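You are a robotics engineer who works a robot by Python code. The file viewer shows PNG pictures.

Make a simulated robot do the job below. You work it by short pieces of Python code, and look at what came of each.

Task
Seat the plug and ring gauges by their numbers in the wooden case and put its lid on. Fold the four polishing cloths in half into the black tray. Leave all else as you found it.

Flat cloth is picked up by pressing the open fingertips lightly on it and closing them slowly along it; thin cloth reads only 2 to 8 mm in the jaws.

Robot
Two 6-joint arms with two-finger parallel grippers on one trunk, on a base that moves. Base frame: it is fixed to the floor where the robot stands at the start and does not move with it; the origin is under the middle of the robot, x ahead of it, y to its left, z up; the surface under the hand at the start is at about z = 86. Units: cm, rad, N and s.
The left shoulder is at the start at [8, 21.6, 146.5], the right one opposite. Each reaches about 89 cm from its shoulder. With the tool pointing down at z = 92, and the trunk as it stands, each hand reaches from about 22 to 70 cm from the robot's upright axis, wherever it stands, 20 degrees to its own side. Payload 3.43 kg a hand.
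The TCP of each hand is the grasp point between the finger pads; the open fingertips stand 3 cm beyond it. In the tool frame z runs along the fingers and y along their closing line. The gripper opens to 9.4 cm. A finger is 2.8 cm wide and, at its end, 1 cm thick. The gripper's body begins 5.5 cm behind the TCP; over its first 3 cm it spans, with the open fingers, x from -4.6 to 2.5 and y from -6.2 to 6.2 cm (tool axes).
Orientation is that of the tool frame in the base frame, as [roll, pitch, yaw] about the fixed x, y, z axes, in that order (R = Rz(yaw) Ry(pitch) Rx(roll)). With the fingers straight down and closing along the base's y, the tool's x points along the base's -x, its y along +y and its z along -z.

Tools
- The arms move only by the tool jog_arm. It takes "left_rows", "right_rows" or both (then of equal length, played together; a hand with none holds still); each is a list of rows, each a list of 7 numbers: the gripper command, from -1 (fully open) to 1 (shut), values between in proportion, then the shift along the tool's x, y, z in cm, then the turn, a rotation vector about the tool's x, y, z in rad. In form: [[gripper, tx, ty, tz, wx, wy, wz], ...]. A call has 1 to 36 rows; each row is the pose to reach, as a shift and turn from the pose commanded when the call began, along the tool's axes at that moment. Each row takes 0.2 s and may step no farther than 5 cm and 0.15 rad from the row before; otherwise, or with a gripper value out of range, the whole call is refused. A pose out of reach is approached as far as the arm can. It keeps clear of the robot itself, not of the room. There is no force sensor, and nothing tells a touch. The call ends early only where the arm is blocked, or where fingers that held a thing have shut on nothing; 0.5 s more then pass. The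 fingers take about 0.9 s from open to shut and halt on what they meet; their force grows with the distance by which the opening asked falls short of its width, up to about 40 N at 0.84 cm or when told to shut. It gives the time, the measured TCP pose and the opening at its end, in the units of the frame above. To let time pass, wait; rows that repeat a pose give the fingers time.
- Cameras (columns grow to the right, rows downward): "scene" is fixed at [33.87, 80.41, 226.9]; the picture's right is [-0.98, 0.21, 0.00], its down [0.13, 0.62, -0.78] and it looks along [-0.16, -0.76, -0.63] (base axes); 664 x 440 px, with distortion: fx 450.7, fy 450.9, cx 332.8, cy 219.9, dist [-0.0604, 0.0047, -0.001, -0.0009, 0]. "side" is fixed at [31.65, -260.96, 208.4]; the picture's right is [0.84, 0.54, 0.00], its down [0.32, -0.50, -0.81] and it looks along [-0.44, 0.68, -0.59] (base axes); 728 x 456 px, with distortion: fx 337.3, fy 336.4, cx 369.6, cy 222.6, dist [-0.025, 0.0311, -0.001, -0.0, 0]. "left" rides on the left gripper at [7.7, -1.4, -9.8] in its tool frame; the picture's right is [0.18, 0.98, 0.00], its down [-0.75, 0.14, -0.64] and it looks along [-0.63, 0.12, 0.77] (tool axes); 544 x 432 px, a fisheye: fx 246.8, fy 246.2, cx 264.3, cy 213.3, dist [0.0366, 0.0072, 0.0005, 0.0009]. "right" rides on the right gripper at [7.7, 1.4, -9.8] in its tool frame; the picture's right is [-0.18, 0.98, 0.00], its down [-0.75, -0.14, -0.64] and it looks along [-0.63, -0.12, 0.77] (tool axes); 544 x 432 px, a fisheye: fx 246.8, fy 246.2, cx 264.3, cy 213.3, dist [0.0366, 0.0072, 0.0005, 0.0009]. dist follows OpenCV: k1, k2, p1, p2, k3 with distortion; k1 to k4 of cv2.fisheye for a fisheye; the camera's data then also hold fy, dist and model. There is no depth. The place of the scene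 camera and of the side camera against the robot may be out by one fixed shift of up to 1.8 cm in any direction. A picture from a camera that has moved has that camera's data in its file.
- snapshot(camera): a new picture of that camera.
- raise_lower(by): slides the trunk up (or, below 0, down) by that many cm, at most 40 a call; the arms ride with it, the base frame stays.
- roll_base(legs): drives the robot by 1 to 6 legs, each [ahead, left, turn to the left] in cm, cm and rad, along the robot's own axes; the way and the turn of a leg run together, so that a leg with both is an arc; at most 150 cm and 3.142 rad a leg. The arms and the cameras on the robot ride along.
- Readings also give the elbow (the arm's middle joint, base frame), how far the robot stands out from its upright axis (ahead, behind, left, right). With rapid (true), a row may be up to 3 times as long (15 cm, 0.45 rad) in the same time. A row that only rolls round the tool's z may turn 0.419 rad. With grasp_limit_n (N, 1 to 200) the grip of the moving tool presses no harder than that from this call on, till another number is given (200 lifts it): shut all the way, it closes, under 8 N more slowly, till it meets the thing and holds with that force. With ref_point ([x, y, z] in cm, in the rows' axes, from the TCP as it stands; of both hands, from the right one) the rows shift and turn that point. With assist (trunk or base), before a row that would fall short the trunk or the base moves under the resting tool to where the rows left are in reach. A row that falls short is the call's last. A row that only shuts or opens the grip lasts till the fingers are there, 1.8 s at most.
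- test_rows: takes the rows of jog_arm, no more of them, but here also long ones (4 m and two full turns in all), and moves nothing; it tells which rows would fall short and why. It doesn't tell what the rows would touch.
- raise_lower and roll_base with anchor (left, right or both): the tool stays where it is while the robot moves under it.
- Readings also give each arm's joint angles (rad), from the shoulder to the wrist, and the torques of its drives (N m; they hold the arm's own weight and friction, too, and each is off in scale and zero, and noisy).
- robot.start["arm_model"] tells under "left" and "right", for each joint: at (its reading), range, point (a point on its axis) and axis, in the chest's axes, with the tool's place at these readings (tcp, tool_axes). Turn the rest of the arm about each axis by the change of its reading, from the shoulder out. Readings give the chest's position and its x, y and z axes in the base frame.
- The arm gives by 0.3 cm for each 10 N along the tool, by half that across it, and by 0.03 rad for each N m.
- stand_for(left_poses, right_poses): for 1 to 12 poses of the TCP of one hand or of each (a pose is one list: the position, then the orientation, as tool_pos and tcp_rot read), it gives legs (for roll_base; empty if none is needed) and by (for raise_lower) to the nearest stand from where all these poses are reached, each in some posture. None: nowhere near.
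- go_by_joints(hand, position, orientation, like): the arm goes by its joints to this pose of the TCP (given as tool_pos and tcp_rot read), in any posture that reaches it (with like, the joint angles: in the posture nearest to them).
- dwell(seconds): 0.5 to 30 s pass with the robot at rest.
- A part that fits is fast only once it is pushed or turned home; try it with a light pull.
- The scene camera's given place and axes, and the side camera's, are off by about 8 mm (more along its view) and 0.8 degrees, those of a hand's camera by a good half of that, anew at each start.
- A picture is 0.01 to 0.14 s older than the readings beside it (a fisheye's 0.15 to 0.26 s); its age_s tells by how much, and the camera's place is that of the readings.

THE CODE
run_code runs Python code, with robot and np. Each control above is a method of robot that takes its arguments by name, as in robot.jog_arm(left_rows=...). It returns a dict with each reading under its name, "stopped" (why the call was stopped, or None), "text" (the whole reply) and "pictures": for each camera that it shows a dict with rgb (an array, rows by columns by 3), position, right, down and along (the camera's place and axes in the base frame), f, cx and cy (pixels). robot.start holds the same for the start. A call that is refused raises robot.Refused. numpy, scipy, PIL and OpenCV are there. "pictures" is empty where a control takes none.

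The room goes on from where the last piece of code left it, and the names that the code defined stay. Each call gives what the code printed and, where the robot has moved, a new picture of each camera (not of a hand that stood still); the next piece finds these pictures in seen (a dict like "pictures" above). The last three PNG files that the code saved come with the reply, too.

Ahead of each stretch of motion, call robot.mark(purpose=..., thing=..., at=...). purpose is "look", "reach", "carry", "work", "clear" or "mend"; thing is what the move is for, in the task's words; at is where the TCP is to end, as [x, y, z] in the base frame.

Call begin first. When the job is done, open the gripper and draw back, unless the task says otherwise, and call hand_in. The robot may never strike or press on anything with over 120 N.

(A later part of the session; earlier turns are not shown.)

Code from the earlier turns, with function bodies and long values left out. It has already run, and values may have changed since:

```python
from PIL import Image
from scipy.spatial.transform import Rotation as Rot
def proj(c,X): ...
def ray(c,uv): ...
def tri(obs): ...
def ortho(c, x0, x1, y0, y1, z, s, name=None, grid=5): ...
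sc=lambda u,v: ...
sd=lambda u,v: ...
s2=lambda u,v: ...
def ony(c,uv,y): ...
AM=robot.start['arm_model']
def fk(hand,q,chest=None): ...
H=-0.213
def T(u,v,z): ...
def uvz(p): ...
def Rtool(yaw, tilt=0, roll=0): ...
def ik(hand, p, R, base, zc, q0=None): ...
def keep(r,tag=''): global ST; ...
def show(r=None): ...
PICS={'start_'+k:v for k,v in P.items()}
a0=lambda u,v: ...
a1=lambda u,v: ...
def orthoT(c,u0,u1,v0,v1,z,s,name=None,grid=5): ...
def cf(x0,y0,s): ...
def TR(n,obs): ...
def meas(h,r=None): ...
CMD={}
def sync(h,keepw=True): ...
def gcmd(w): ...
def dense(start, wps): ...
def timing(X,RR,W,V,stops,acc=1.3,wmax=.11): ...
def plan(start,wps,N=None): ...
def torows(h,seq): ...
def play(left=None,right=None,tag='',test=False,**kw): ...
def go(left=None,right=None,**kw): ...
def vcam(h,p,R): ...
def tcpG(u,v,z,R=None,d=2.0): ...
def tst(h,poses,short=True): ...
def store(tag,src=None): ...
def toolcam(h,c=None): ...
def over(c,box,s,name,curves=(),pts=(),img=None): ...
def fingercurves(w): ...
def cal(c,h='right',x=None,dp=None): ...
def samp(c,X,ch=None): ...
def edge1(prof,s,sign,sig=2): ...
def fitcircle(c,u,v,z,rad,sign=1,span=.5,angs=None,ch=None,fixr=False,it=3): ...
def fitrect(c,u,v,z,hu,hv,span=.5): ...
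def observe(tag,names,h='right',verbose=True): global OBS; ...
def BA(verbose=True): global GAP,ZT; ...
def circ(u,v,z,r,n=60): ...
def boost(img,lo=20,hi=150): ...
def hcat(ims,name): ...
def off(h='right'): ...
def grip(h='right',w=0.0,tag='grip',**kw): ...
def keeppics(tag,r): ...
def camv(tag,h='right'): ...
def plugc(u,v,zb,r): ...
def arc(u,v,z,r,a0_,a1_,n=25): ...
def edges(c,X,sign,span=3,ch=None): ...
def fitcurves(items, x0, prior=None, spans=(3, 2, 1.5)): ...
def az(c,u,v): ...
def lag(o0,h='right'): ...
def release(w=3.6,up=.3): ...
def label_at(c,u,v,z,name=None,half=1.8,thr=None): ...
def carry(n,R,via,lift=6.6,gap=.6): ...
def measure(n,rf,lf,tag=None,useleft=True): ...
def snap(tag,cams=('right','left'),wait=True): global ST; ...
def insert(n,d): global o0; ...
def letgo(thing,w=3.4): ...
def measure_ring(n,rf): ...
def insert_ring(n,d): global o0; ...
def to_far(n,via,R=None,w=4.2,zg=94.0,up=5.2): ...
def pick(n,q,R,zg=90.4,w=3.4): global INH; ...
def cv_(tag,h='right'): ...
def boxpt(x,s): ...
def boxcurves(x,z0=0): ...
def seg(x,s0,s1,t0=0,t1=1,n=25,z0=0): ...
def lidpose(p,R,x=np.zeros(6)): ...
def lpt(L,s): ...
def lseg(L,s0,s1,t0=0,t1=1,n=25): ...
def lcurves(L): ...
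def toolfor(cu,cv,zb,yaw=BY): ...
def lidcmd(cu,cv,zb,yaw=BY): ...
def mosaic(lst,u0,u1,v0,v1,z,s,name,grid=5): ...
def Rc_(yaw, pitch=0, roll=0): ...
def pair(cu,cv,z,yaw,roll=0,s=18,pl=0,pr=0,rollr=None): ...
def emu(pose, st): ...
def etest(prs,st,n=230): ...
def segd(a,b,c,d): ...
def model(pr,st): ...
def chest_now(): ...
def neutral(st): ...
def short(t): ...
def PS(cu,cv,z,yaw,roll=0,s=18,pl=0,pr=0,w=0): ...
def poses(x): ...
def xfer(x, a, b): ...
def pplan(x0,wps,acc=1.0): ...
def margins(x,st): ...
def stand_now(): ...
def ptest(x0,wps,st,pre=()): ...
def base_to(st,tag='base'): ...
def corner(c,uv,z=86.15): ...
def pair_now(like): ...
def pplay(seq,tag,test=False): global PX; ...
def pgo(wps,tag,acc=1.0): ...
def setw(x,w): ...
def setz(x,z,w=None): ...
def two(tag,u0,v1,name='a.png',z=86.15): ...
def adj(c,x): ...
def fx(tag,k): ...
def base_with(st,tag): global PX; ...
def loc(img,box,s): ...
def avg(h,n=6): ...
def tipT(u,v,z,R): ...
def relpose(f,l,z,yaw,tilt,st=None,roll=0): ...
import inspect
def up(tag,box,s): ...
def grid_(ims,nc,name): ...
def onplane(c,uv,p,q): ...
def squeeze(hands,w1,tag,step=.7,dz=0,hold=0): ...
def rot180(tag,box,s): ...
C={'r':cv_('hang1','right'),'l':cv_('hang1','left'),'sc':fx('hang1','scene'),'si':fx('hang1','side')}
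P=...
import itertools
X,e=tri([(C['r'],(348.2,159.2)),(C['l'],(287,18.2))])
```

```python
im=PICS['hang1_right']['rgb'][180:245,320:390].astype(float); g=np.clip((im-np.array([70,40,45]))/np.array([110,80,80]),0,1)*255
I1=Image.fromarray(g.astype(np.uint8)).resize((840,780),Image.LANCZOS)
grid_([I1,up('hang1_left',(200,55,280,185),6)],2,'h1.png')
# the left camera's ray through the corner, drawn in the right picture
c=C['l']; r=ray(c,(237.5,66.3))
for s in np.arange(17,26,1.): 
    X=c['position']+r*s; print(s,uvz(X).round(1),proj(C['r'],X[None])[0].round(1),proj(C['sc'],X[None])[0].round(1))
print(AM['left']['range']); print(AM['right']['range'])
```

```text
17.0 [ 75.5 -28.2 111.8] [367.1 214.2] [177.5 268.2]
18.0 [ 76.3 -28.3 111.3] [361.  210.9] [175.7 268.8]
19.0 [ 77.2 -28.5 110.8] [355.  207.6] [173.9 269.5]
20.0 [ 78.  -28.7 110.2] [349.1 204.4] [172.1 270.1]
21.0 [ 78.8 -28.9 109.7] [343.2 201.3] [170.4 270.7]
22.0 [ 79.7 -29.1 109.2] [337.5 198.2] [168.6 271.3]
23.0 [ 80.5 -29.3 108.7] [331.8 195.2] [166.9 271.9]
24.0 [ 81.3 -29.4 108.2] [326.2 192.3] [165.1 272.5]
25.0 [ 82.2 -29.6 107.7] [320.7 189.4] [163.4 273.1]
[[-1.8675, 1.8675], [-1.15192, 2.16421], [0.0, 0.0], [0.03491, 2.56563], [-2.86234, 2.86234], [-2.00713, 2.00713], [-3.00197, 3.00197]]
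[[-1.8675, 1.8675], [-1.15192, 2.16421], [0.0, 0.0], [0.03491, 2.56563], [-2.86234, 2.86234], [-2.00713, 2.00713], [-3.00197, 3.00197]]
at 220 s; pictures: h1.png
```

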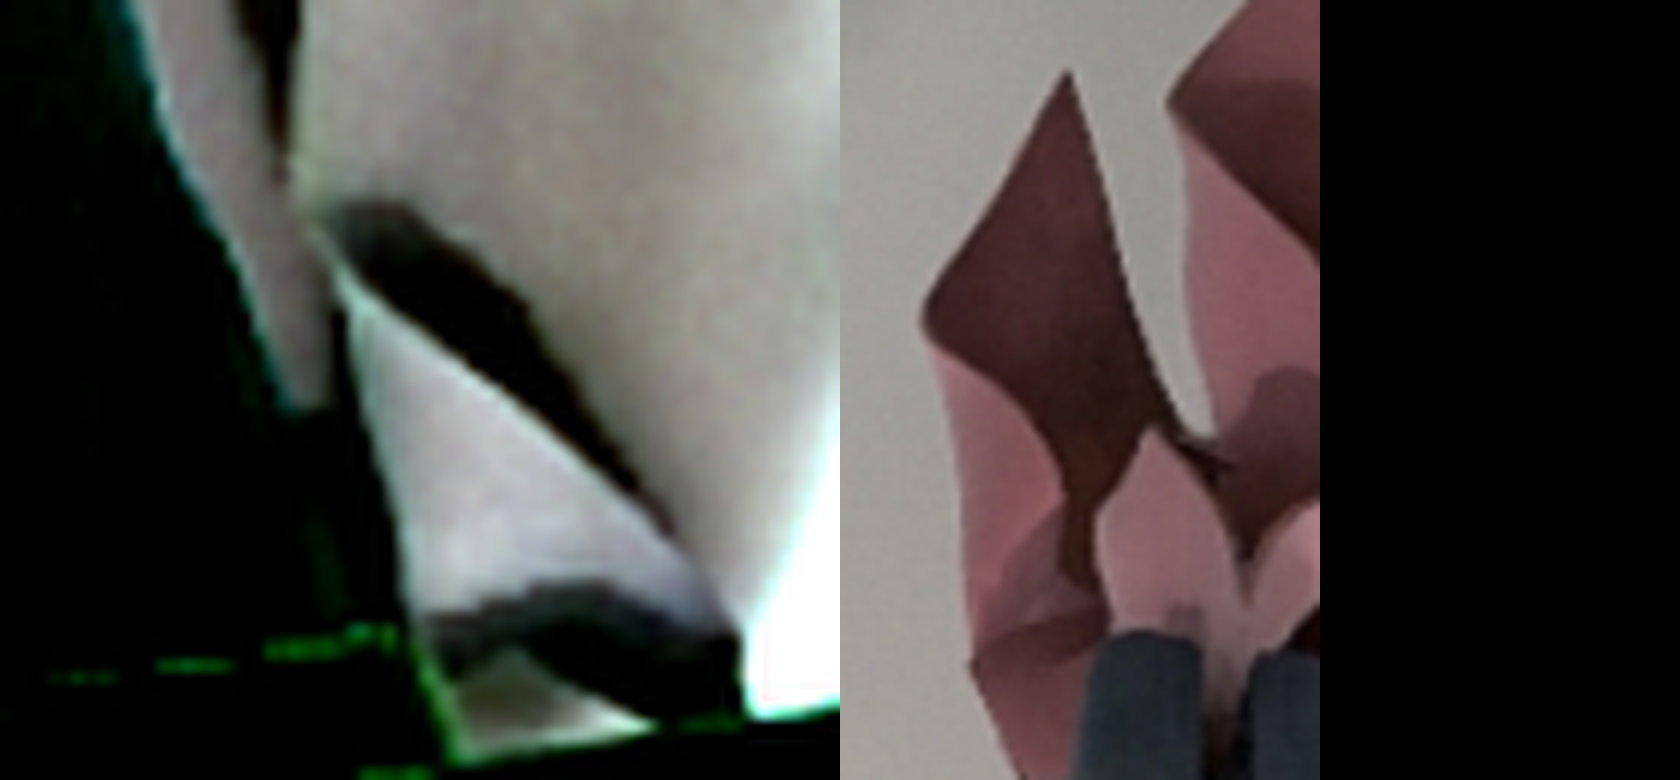

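```python
X,e=tri([(C['l'],(213.5,107)),(C['sc'],(175.2,261.6))]); print('E',uvz(X).round(1),e, proj(C['si'],X[None]),proj(C['r'],X[None]))
FL=Rot.from_euler('z',np.pi).as_matrix()
def ik2(h,p,R,st):
    b=T(st[0],st[1],0); base=(b[0],b[1],H+st[2]); best=None
    m=AM[h]
    for q7 in (-2.6,-1.3,0,1.3,2.6):
        for q5 in (-.6,0,.6):
            q0=np.array(m['at']); Rb=Rot.from_euler('z',base[2]).as_matrix(); pc=Rb.T@(p-np.array([b[0],b[1],st[3]])); sh=np.array(m['point'][0]); a=np.arctan2(pc[1]-sh[1],pc[0]-sh[0])
            q0[0]=a if h=='left' else -a; q0[4]=q5; q0[5]=-1.5; q0[6]=q7
            q,e,el=ik(h,p,R,base,st[3],q0)
            if best is None or e<best[1]-1e-3: best=(q,e,el)
            if e<.01: return best
    return best
def spose(cv,z,roll,pl,pr,s=21.5,cu=80.4):
    Rl=Rc_(0,pl,roll)@FL; Rr=Rc_(0,pr,roll)
    return {'left':(tipT(cu+s/2,cv,z,Rl),Rl),'right':(tipT(cu-s/2,cv,z,Rr),Rr)}
SL=(20,-34,-.66,137)
for st in (SL,(20,-40,-.66,140),(20,-36,-.8,143)):
  print(st)
  for cv,z,roll in ((-57,113,0),(-57,113,.4),(-71,99,0),(-71,99,.4),(-63,96,.4),(-58,88,.5),(-58,88,.75)):
    pr=spose(cv,z,roll,.35,.1); out=[]
    for h in ('left','right'):
        q,e,el=ik2(h,*pr[h],st); out.append('%s e%.1f %s el%s'%(h[0],e,q[[0,1,3,4,5,6]].round(2).tolist(),el.round(0).tolist()))
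    print(' ',cv,z,roll,*out)
```

```text
E [ 76.  -29.2 114.5] [0.22, 0.22] [[633.92405582 183.88489521]] [[361.98574188 234.15228549]]
(20, -34, -0.66, 137)
  -57 113 0 l e0.4 [-0.02, 0.87, 1.44, -0.24, -2.01, -2.6] el[63.0, -41.0, 116.0] r e7.4 [-0.64, 0.86, 1.36, 0.0, -2.01, -0.02] el[43.0, -57.0, 116.0]
  -57 113 0.4 l e0.0 [0.11, 0.73, 1.67, 0.14, -1.89, -2.44] el[62.0, -36.0, 112.0] r e5.8 [-0.81, 0.82, 1.4, -0.52, -2.01, -0.16] el[42.0, -52.0, 115.0]
  -71 99 0 l e0.0 [-0.19, 1.09, 0.53, -0.26, -1.38, -2.28] el[62.0, -47.0, 123.0] r e0.0 [-0.39, 0.7, 1.33, 0.03, -1.93, -0.26] el[38.0, -63.0, 112.0]
  -71 99 0.4 l e0.0 [-0.09, 0.78, 1.09, 0.04, -1.34, -2.32] el[60.0, -41.0, 114.0] r e0.0 [-0.55, 0.63, 1.39, -0.4, -1.85, -0.28] el[37.0, -59.0, 110.0]
  -63 96 0.4 l e0.0 [0.02, 0.59, 1.33, 0.09, -1.4, -2.42] el[58.0, -36.0, 109.0] r e0.0 [-0.7, 0.6, 1.36, -0.42, -1.84, -0.12] el[36.0, -55.0, 109.0]
  -58 88 0.5 l e0.0 [0.13, 0.43, 1.31, 0.23, -1.18, -2.55] el[56.0, -31.0, 106.0] r e0.0 [-0.83, 0.58, 1.1, -0.51, -1.65, 0.09] el[36.0, -52.0, 109.0]
  -58 88 0.75 l e0.0 [0.21, 0.37, 1.31, 0.52, -1.03, -2.67] el[54.0, -29.0, 105.0] r e0.0 [-0.91, 0.63, 0.9, -0.75, -1.62, 0.21] el[37.0, -50.0, 110.0]
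(20, -40, -0.66, 140)
  -57 113 0 l e0.8 [0.07, 0.73, 1.6, -0.22, -2.01, -2.68] el[62.0, -43.0, 115.0] r e5.6 [-0.75, 0.8, 1.39, -0.01, -2.01, 0.08] el[42.0, -59.0, 118.0]
  -57 113 0.4 l e0.0 [0.22, 0.61, 1.78, 0.2, -1.9, -2.52] el[61.0, -38.0, 113.0] r e4.7 [-0.91, 0.81, 1.32, -0.5, -2.01, -0.03] el[41.0, -55.0, 118.0]
  -71 99 0 l e0.0 [-0.12, 0.84, 0.93, -0.24, -1.51, -2.38] el[60.0, -49.0, 119.0] r e0.0 [-0.49, 0.63, 1.35, 0.02, -1.89, -0.16] el[37.0, -66.0, 113.0]
  -71 99 0.4 l e0.0 [-0.01, 0.63, 1.26, 0.08, -1.37, -2.4] el[59.0, -43.0, 113.0] r e0.0 [-0.66, 0.6, 1.36, -0.41, -1.82, -0.15] el[36.0, -62.0, 112.0]
  -63 96 0.4 l e0.0 [0.11, 0.47, 1.43, 0.14, -1.4, -2.51] el[56.0, -38.0, 109.0] r e0.0 [-0.81, 0.59, 1.27, -0.42, -1.79, 0.02] el[36.0, -59.0, 112.0]
  -58 88 0.5 l e0.0 [0.24, 0.35, 1.35, 0.3, -1.17, -2.67] el[54.0, -34.0, 107.0] r e0.0 [-0.93, 0.64, 0.9, -0.51, -1.58, 0.25] el[37.0, -55.0, 113.0]
  -58 88 0.75 l e0.0 [0.33, 0.3, 1.31, 0.61, -1.04, -2.83] el[53.0, -33.0, 106.0] r e0.0 [-1.01, 0.77, 0.55, -0.74, -1.52, 0.43] el[39.0, -52.0, 117.0]
(20, -36, -0.8, 143)
  -57 113 0 l e0.0 [0.18, 0.67, 1.62, -0.22, -1.99, -2.64] el[62.0, -42.0, 117.0] r e2.0 [-0.8, 0.83, 1.3, 0.0, -2.01, -0.0] el[39.0, -57.0, 121.0]
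  -57 113 0.4 l e0.0 [0.32, 0.54, 1.79, 0.17, -1.84, -2.5] el[61.0, -37.0, 114.0] r e0.8 [-0.95, 0.82, 1.29, -0.46, -2.01, -0.09] el[39.0, -52.0, 121.0]
  -71 99 0 l e0.0 [-0.01, 0.82, 0.86, -0.25, -1.44, -2.33] el[61.0, -48.0, 121.0] r e0.0 [-0.56, 0.74, 1.06, 0.02, -1.7, -0.24] el[36.0, -63.0, 119.0]
  -71 99 0.4 l e0.0 [0.1, 0.6, 1.22, 0.06, -1.3, -2.37] el[59.0, -42.0, 115.0] r e0.0 [-0.71, 0.68, 1.11, -0.39, -1.64, -0.17] el[36.0, -59.0, 117.0]
  -63 96 0.4 l e0.0 [0.22, 0.44, 1.39, 0.12, -1.32, -2.49] el[57.0, -37.0, 112.0] r e0.0 [-0.85, 0.67, 1.04, -0.4, -1.62, -0.01] el[35.0, -55.0, 117.0]
  -58 88 0.5 l e0.0 [0.34, 0.32, 1.29, 0.29, -1.08, -2.66] el[54.0, -33.0, 110.0] r e0.0 [-0.97, 0.79, 0.53, -0.52, -1.33, 0.28] el[38.0, -52.0, 120.0]
  -58 88 0.75 l e0.0 [0.43, 0.28, 1.25, 0.62, -0.95, -2.85] el[54.0, -32.0, 109.0] r e1.5 [-1.05, 0.9, 0.22, -0.78, -1.28, 0.5] el[40.0, -49.0, 123.0]
at 220 s; pictures: none, as the robot has not moved
```

```python
X,e=tri([(C['l'],(255.5,71.5)),(C['r'],(345.8,197.9))]); print('zig',uvz(X).round(1),e)
st=stand_now()
def armpts(h,p,R,st):
    b=T(st[0],st[1],0); q,e,el=ik2(h,p,R,st); pts,_=fk(h,q); Rb=Rot.from_euler('z',H+st[2]).as_matrix()
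    return q,e,[uvz(Rb@x+[b[0],b[1],st[3]]) for x in pts]
for tilt in (1.4,1.6):
    Rg=Rtool(H+.3,tilt); pg=tipT(81.7,-29.2,110.9,Rg); pp=pg-7.5*Rg[:,2]
    for p in (pp,pg):
        q,e,pts=armpts('right',p,Rg,st); print(tilt,round(e,1),q.round(2),[x.round(0).tolist() for x in (pts[3],pts[5],pts[7])])
    print(go(right=[dict(p=pp,R=Rg,w=3.5),dict(p=pg,R=Rg,w=3.5)],test=True)['text'])
q,e,pts=armpts('left',*CMD['left'][:2],st); print(q.round(2),[x.round(0).tolist() for x in (pts[0],pts[3],pts[5],pts[7])])
```

```text
zig [ 79.4 -27.4 109.6] [0.15, 0.15]
1.4 0.0 [-0.6  -0.06  0.    2.25 -0.42 -0.85  0.34] [[30.0, -54.0, 101.0], [53.0, -38.0, 116.0], [72.0, -32.0, 113.0]]
1.4 0.0 [-0.53  0.11  0.    2.01 -0.36 -0.76  0.31] [[35.0, -51.0, 101.0], [60.0, -36.0, 115.0], [79.0, -30.0, 111.0]]
every row is in reach
1.6 0.0 [-0.6  -0.14  0.    2.13 -0.72 -0.49  0.65] [[27.0, -56.0, 101.0], [52.0, -38.0, 110.0], [72.0, -32.0, 111.0]]
1.6 0.0 [-0.54  0.06  0.    1.92 -0.62 -0.45  0.56] [[33.0, -52.0, 101.0], [59.0, -36.0, 110.0], [79.0, -30.0, 111.0]]
every row is in reach
[-0.37  0.41  0.    2.36 -0.18 -1.88  0.08] [[28.0, -12.0, 147.0], [44.0, -18.0, 105.0], [58.0, -23.0, 134.0], [74.0, -25.0, 121.0]]
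at 222 s; pictures: scene, side
```

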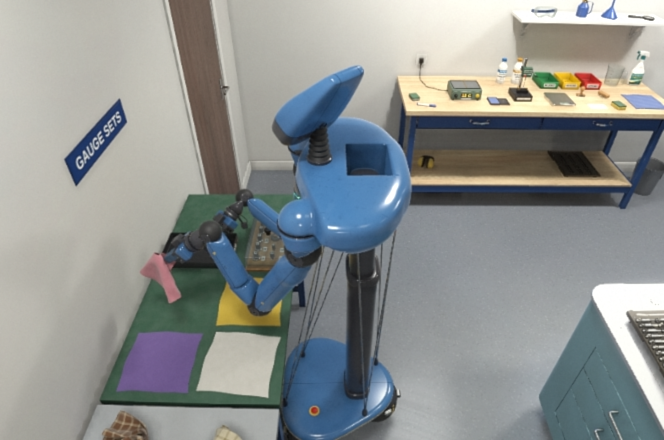

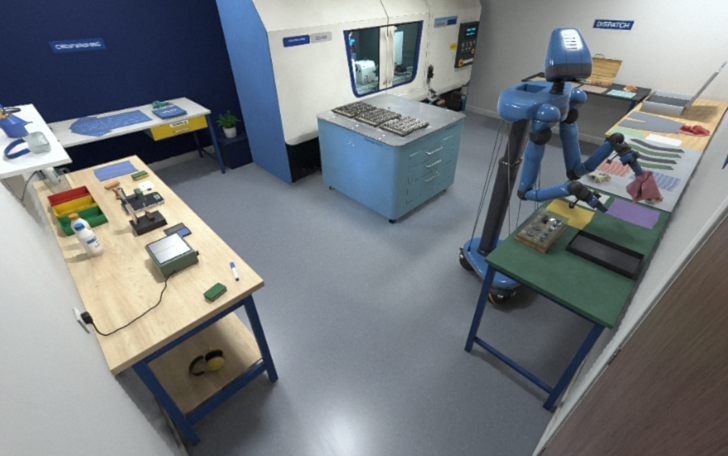

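```python
Rg=Rtool(H+.3,1.6); pg=tipT(81.7,-29.4,110.9,Rg); pp=pg-7.5*Rg[:,2]
robot.mark(purpose='mend',thing='pink polishing cloth',at=list(map(float,pg)))
go(right=[dict(p=pp-2*Rg[:,2]+T(0,-2,0),R=Rg,w=3.5,r=4),dict(p=pp,R=Rg,w=3.5)],tag='preD')
snap('preD',('right','left','scene','side'))
grid_([up('preD_right',(150,30,400,280),4),up('preD_left',(130,0,380,250),4)],2,'h1.png')
```

```text
preD right at [ 71.62 -32.42 110.6 ] meas-cmd [-0.05  0.08  0.01] rot [-0.002 -0.005 -0.001] w 3.4 rows 11 t 224.9 zc 136.98
at 225 s; pictures: scene, right, side, h1.png
```

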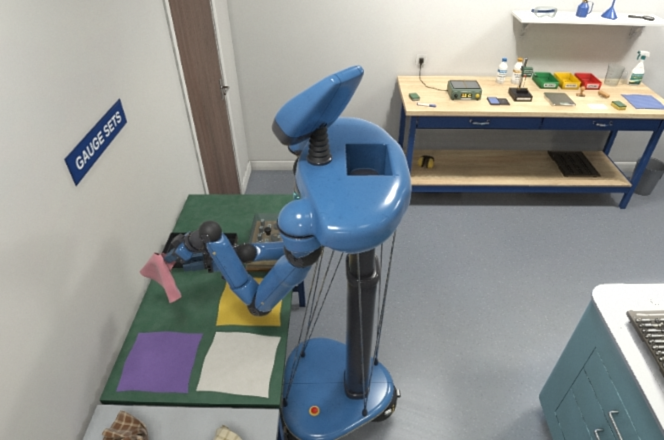

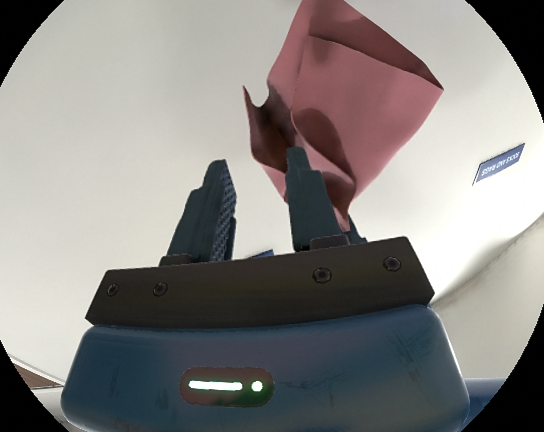

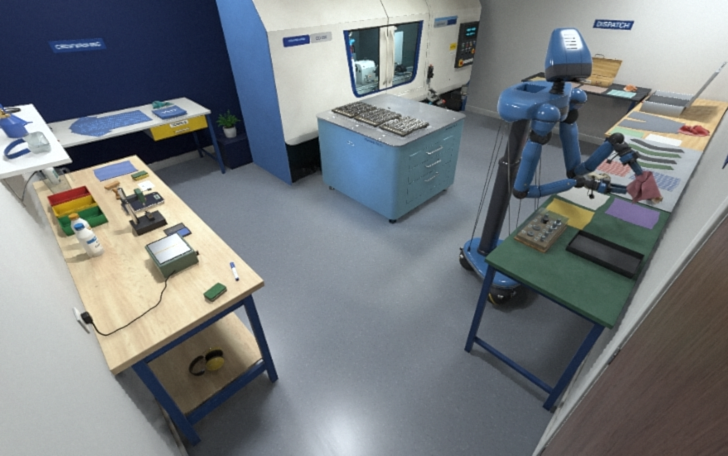

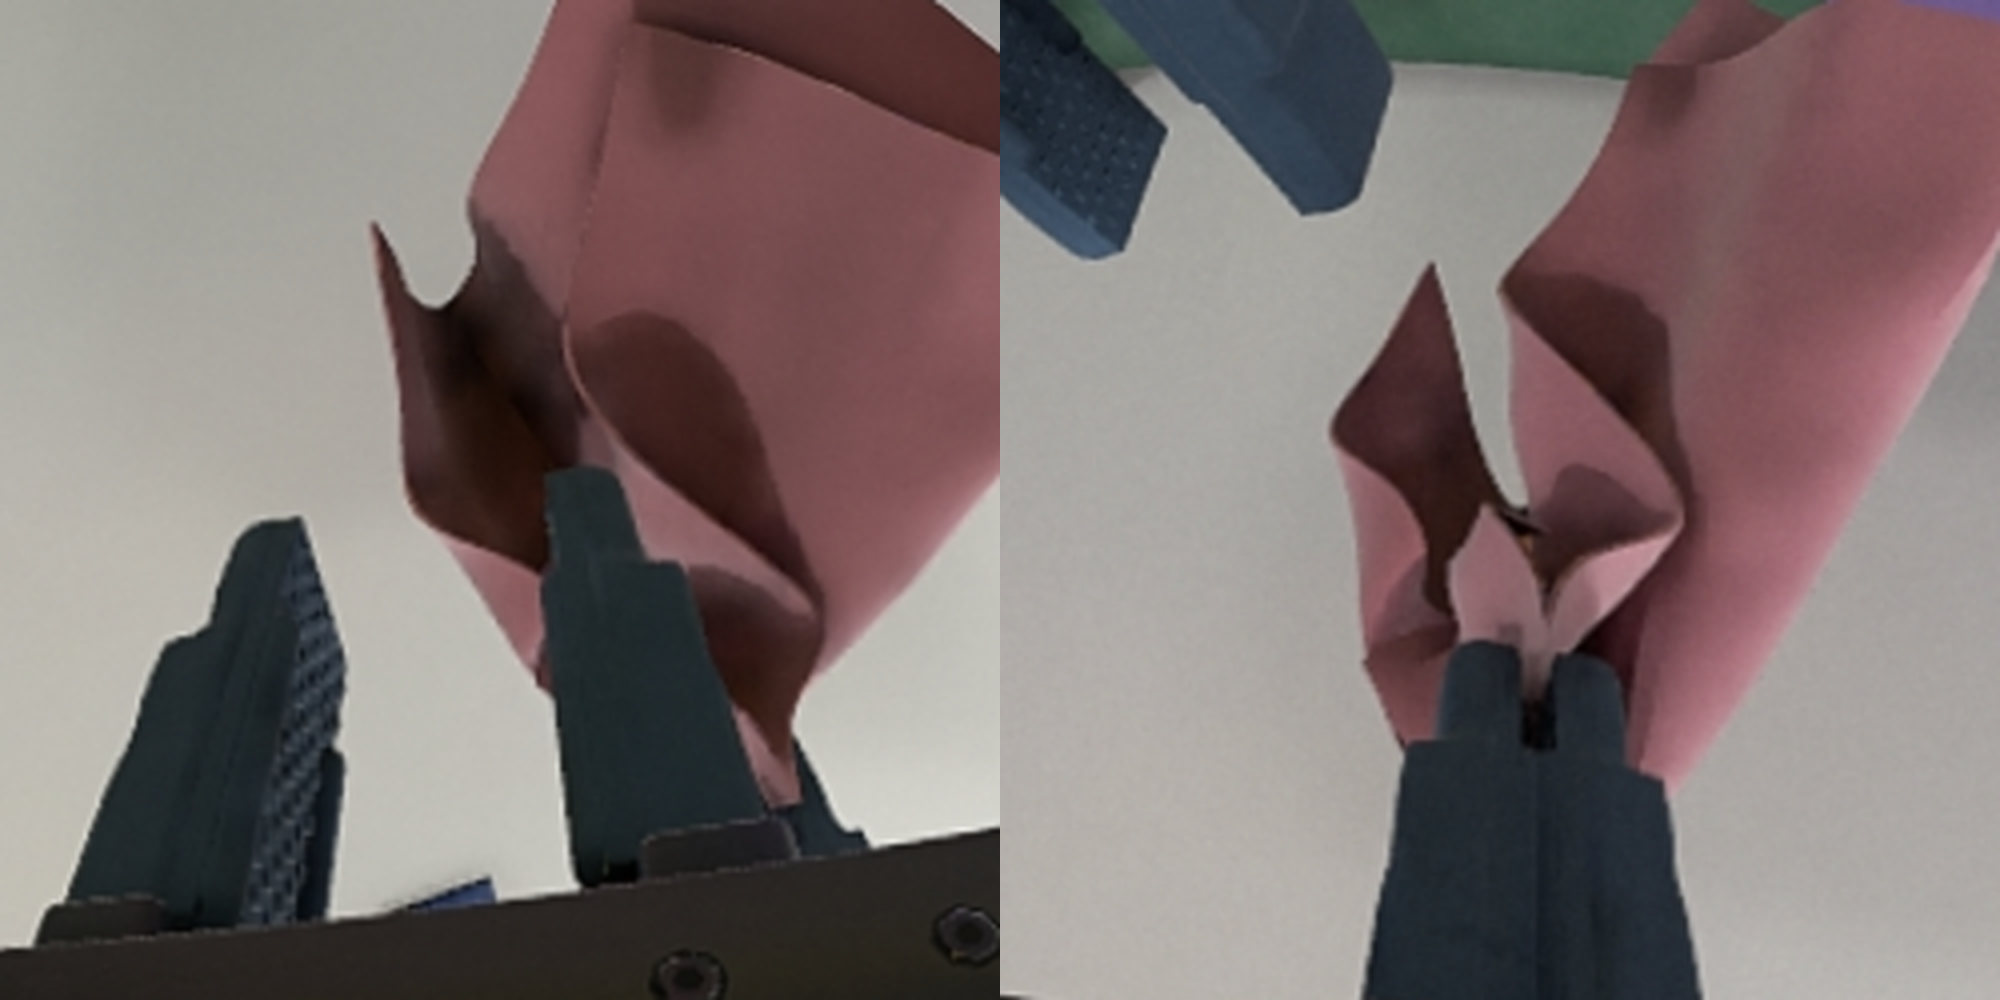

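```python
cr=cv_('preD','right'); cl=cv_('preD','left')
fr=lambda x,y:(150+x/4-.5,30+y/4-.5); fl=lambda x,y:(130+(x-1000)/4-.5,y/4-.5)
for nm,a_,b_ in (('D',(373,220),(1432,262)),('E',(412,500),(1331,432)),('zig',(565,325),(1498,290)),('A',(632,22),(1634,66)),('F',(436,308),(1520,512))):
    X,e=tri([(cr,fr(*a_)),(cl,fl(*b_))]); print(nm,uvz(X).round(2),e,'in tool',(Rg.T@(X-pg)).round(2))
```

```text
D [ 83.04 -29.81 106.94] [0.02, 0.02] in tool [ 3.99 -0.79  4.05]
E [ 80.99 -30.76 112.65] [0.07, 0.07] in tool [-1.78 -1.09  1.97]
zig [ 79.84 -27.39 109.36] [0.3, 0.3] in tool [1.5  2.48 1.77]
A [ 78.86 -25.47 103.61] [0.07, 0.07] in tool [7.25 4.6  1.24]
F [ 89.6  -27.29 111.2 ] [0.08, 0.08] in tool [-0.06 -0.32 11.18]
at 225 s; pictures: none, as the robot has not moved
```

```python
pg2=pg+Rg@np.array([2.7,-.85,3.85])
robot.mark(purpose='mend',thing='pink polishing cloth',at=list(map(float,pg2)))
go(right=[dict(p=pg2-6.5*Rg[:,2],R=Rg,w=2.7,r=3),dict(p=pg2,R=Rg,w=2.7,v=3)],tag='atD')
snap('atD',('right','left'),wait=False)
go(right=[dict(p=pg2,R=Rg,w=0)],tag='gD')
snap('gD',('right','left'))
grid_([up('gD_right',(150,30,400,280),4),up('gD_left',(130,0,380,250),4)],2,'h1.png'); print(ST['right_width'])
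```

```text
atD right at [ 82.83 -29.89 108.24] meas-cmd [-0.01  0.05  0.01] rot [-0.002 -0.004  0.001] w 2.72 rows 6 t 227.1 zc 136.98
gD right at [ 82.83 -29.88 108.24] meas-cmd [-0.01  0.06  0.01] rot [-0.002 -0.003 -0.   ] w 0.67 rows 4 t 233.9 zc 136.98
0.67
at 234 s; pictures: scene, right, side, h1.png
```

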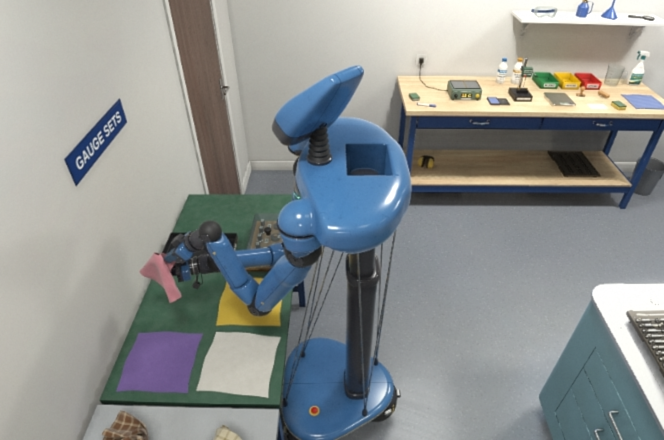

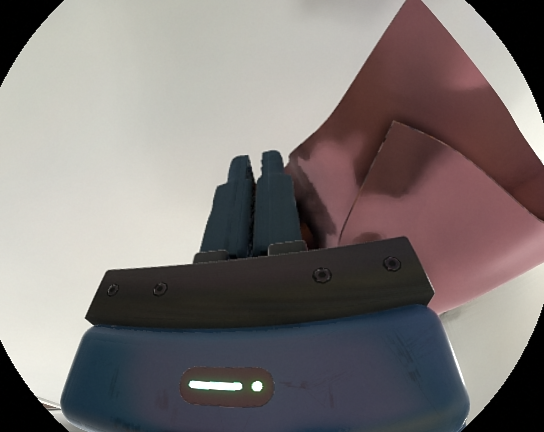

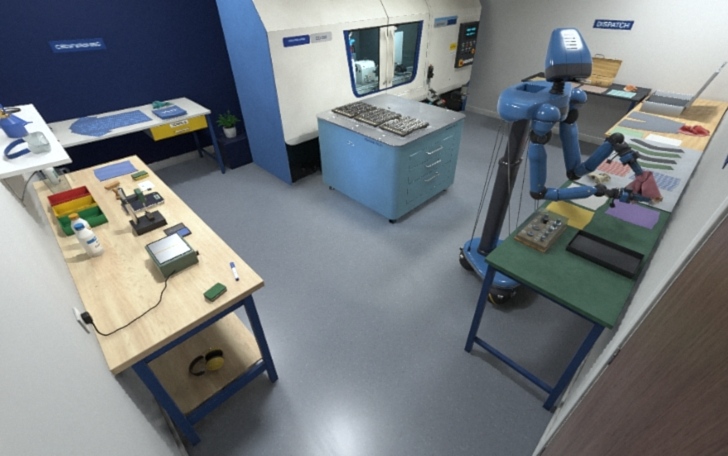

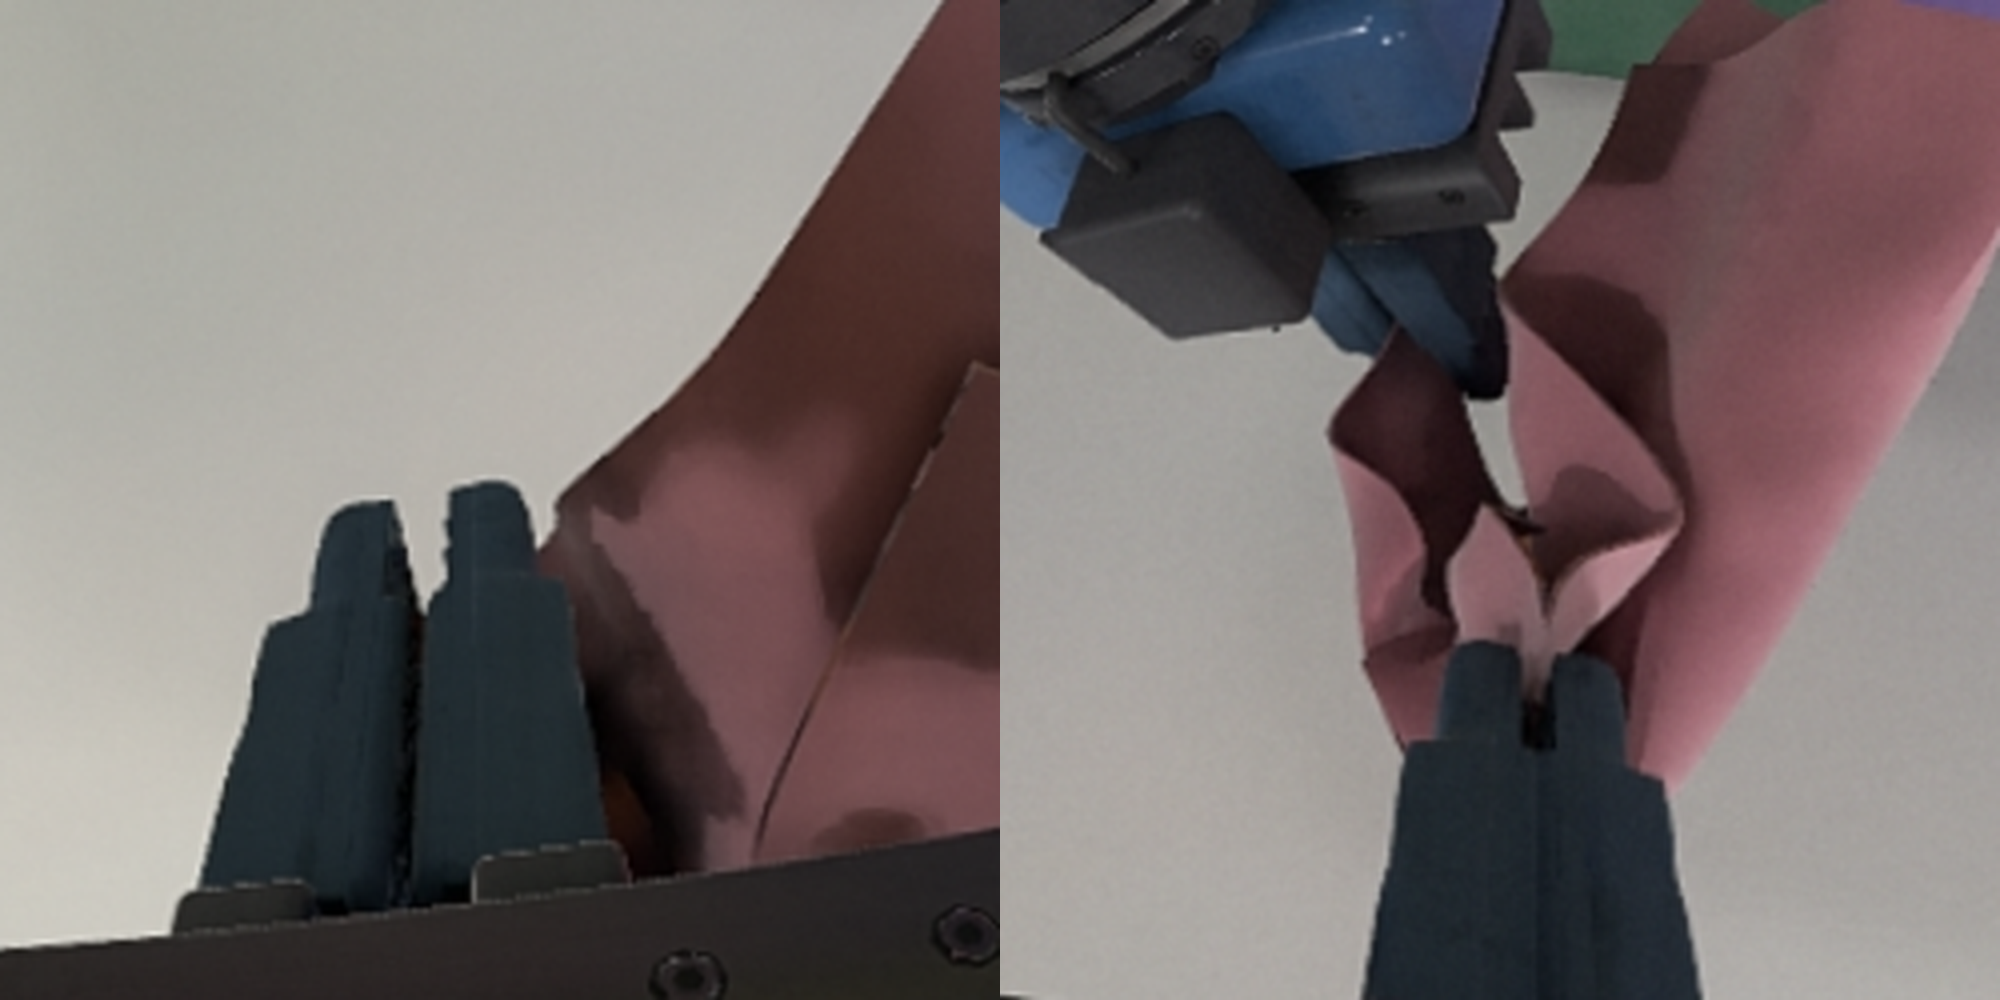

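```python
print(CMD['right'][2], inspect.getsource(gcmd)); print(ST['text'][:900])
```

```text
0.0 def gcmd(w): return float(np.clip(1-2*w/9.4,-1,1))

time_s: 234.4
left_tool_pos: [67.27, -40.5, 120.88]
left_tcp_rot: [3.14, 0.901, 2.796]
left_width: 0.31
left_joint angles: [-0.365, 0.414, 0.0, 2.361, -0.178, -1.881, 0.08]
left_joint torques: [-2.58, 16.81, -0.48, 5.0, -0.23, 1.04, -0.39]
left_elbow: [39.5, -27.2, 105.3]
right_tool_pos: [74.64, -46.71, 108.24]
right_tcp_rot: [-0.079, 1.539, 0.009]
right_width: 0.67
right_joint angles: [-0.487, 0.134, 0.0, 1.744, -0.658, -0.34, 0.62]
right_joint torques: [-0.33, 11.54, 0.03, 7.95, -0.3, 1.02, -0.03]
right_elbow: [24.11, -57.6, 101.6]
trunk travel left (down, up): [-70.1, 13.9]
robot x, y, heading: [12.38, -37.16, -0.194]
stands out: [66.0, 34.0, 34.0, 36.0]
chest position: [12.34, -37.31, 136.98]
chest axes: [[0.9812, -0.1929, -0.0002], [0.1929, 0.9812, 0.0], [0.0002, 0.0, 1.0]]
at 234 s; pictures: none, as the robot has not moved
```

```python
r=keep(robot.jog_arm(right_rows=[[1.0,0,0,0,0,0,0]]),'gD2'); print(r['stopped'],r['right_width'],r['time_s'])
snap('gD2',('right','left'))
grid_([up('gD2_right',(200,120,330,270),7),up('atD_right',(200,120,330,270),7)],2,'h1.png'); print(ST['right_width'])
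```

```text
None 0.67 234.7
0.67
at 235 s; pictures: scene, side, h1.png
```

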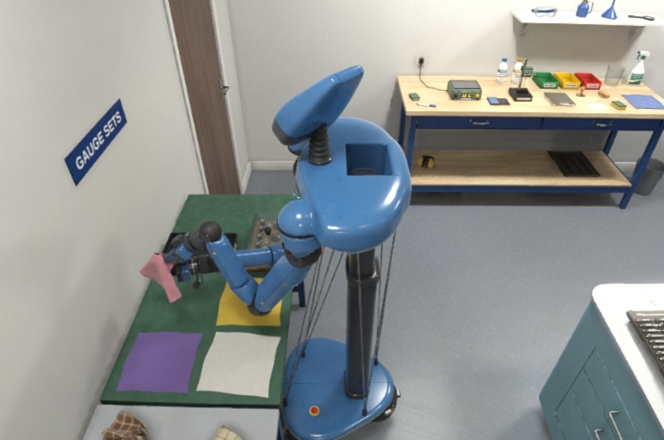

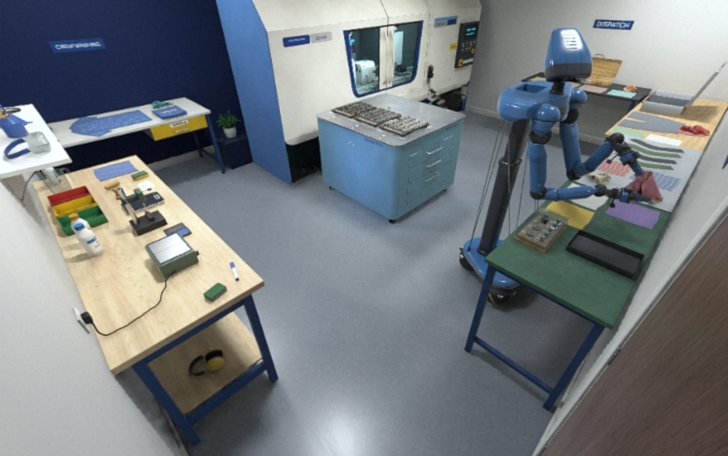

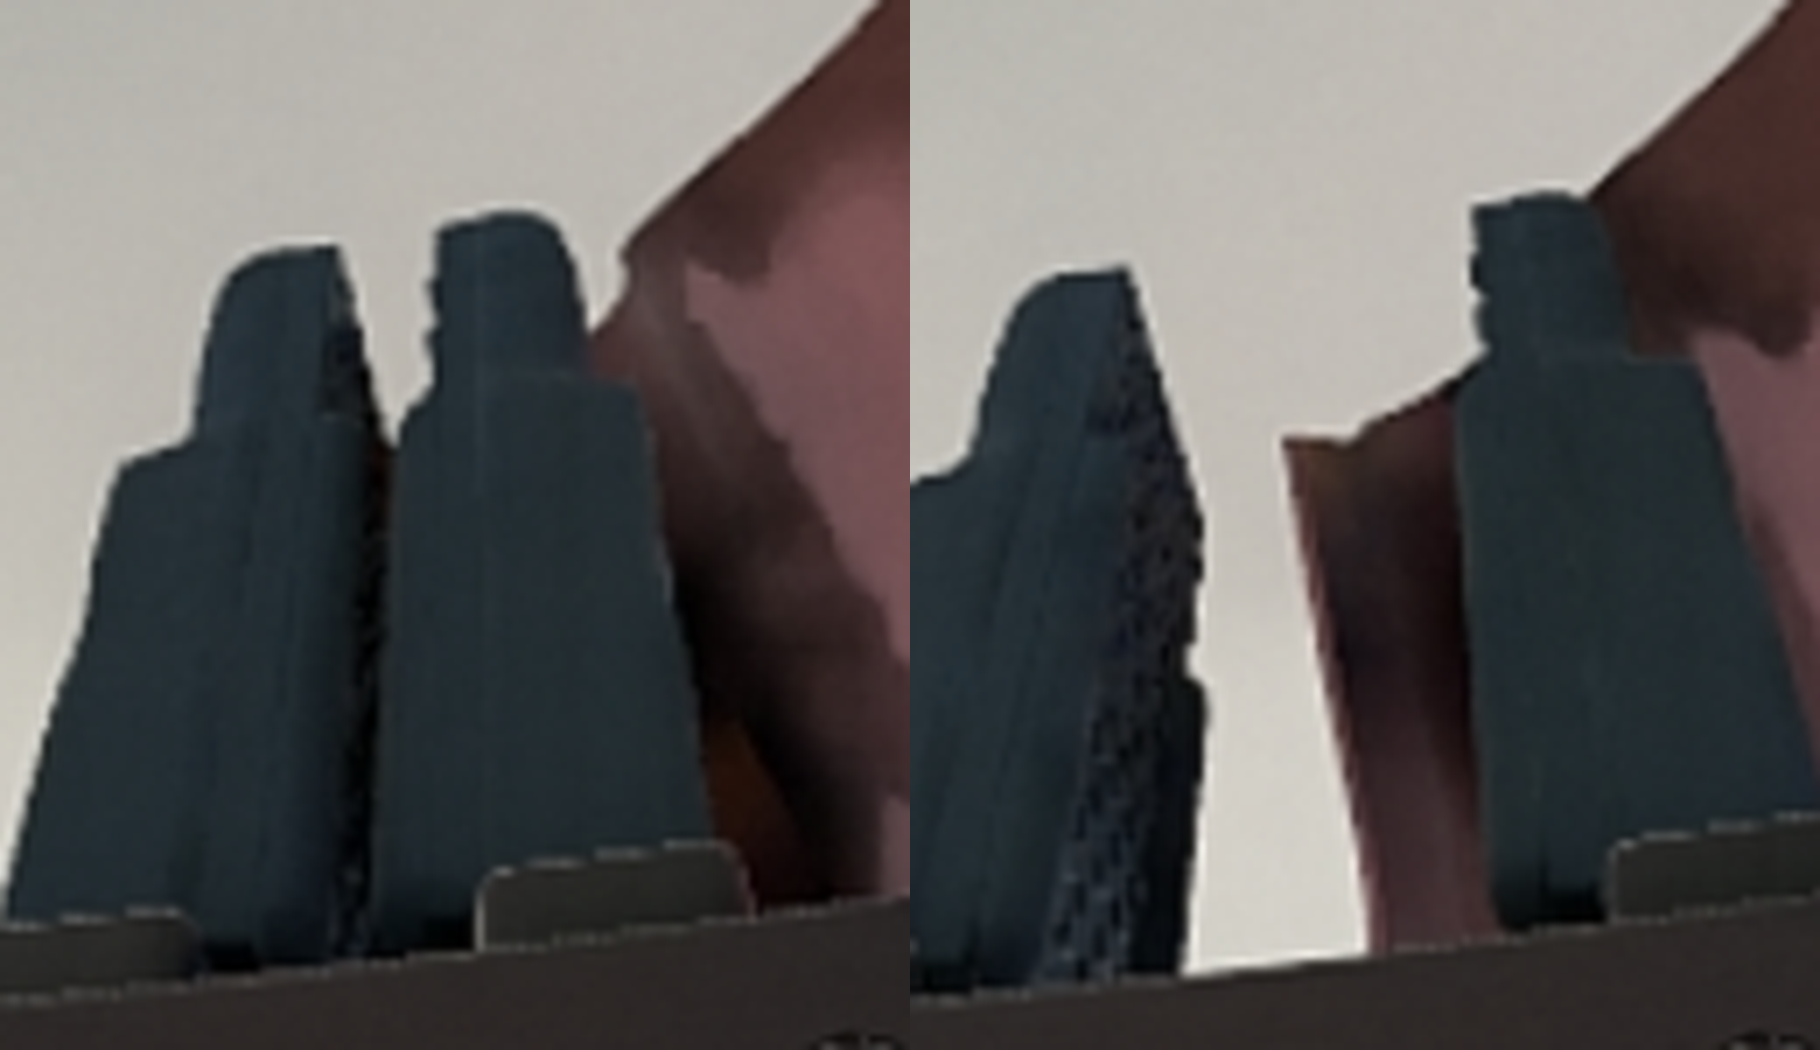

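```python
RH=Rc_(np.pi/2,.15,.75); pH=tipT(80,-41,119,RH)
RL2=Rtool(H-.8,1.0); pL2=tipT(79,-28,108,RL2)
wr=[dict(p=pg2+T(-1.5,-6,2),r=4,w=0,R=Rot.from_rotvec(.35*Rot.from_matrix(RH@Rg.T).as_rotvec()).as_matrix()@Rg),dict(p=pH,R=RH,w=0)]
wl=[dict(p=CMD['left'][0]+T(0,1.5,-1.5),r=3,w=0,R=Rot.from_rotvec(.35*Rot.from_matrix(RL2@CMD['left'][1].T).as_rotvec()).as_matrix()@CMD['left'][1]),dict(p=pL2,R=RL2,w=0)]
N=max(len(plan(CMD['left'],wl)),len(plan(CMD['right'],wr)))
sl_,sr_=plan(CMD['left'],wl,N),plan(CMD['right'],wr,N)
st=stand_now()
for k in range(0,N,3):
    tl=sl_[k][0]+3*sl_[k][1][:,2]; tr=sr_[k][0]+1.5*sr_[k][1][:,2]
    print(k,round(np.linalg.norm(tl-tr),1),round(segd(sl_[k][0]-5*sl_[k][1][:,2],sl_[k][0]-20*sl_[k][1][:,2],sr_[k][0]-5*sr_[k][1][:,2],sr_[k][0]-20*sr_[k][1][:,2]),1))
print(N,go(left=wl,right=wr,test=True)['text'])
for h,p,R in (('left',pL2,RL2),('right',pH,RH)):
    q,e,pts=armpts(h,p,R,st); print(h,round(e,1),q.round(2),[x.round(0).tolist() for x in (pts[3],pts[5],pts[7])])
```

```text
0 13.6 18.1
3 13.5 18.2
6 13.0 18.4
9 11.9 17.7
12 14.1 19.5
15 17.5 22.4
17 every row is in reach
left 0.0 [-0.06  0.22  0.    2.08  0.62 -1.47 -0.54] [[39.0, -13.0, 102.0], [65.0, -14.0, 121.0], [77.0, -26.0, 110.0]]
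right 0.0 [-0.27  0.55  0.    2.21 -0.06 -1.99 -1.38] [[49.0, -49.0, 108.0], [64.0, -45.0, 136.0], [78.0, -41.0, 121.0]]
at 235 s; pictures: scene, side
```

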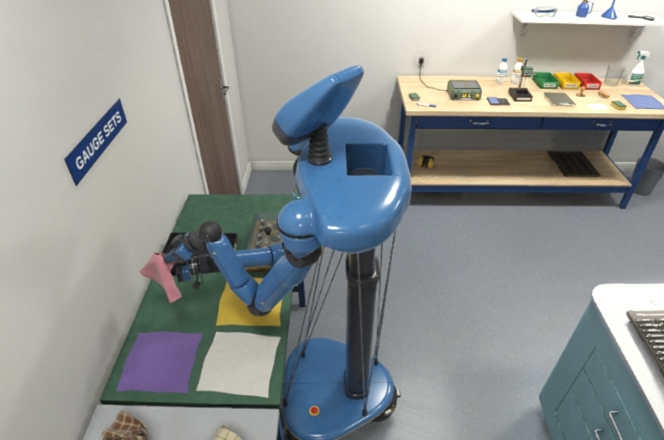

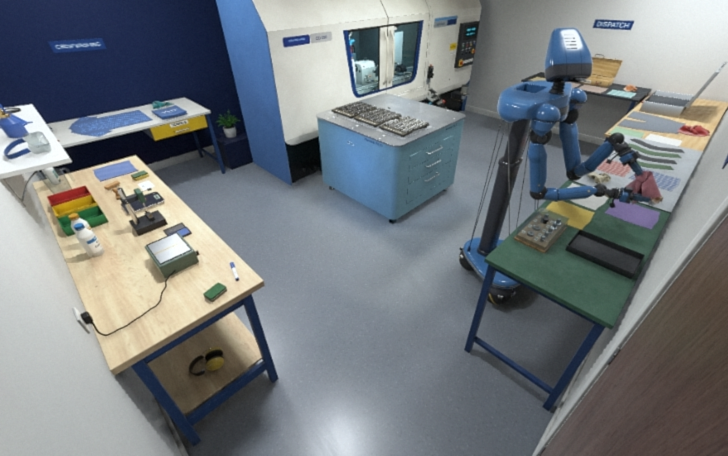

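```python
pL2=tipT(79,-28.7,109,RL2); wl[-1]['p']=pL2
robot.mark(purpose='mend',thing='pink polishing cloth',at=list(map(float,pH)))
go(left=wl,right=wr,tag='hold2')
snap('hold2',('right','left','scene','side'))
def views(tag,U,name,hw=45,s=9):
    ims=[]
    for k in ('scene','side'):
        pc=proj(fx(tag,k),T(*U)[None])[0]; o=(int(pc[0])-hw,int(pc[1])-hw); print(k,'origin',o,'scale',s)
        ims.append(up(tag+'_'+k,(o[0],o[1],o[0]+2*hw,o[1]+2*hw),s))
    grid_(ims,2,name)
views('hold2',(80,-34,105),'h2.png')
```

```text
hold2 left at [ 77.27 -26.8  110.63] meas-cmd [0.03 0.09 0.01] rot [-0.003  0.001 -0.002] w 0.31 rows 17 t 239.0 zc 136.98
hold2 right at [ 77.94 -41.37 121.18] meas-cmd [-0.04  0.08  0.01] rot [ 0.001  0.003 -0.005] w 0.67 rows 17 t 239.0 zc 136.98
scene origin (128, 224) scale 9
side origin (586, 159) scale 9
at 240 s; pictures: scene, right, left, side, h2.png
```

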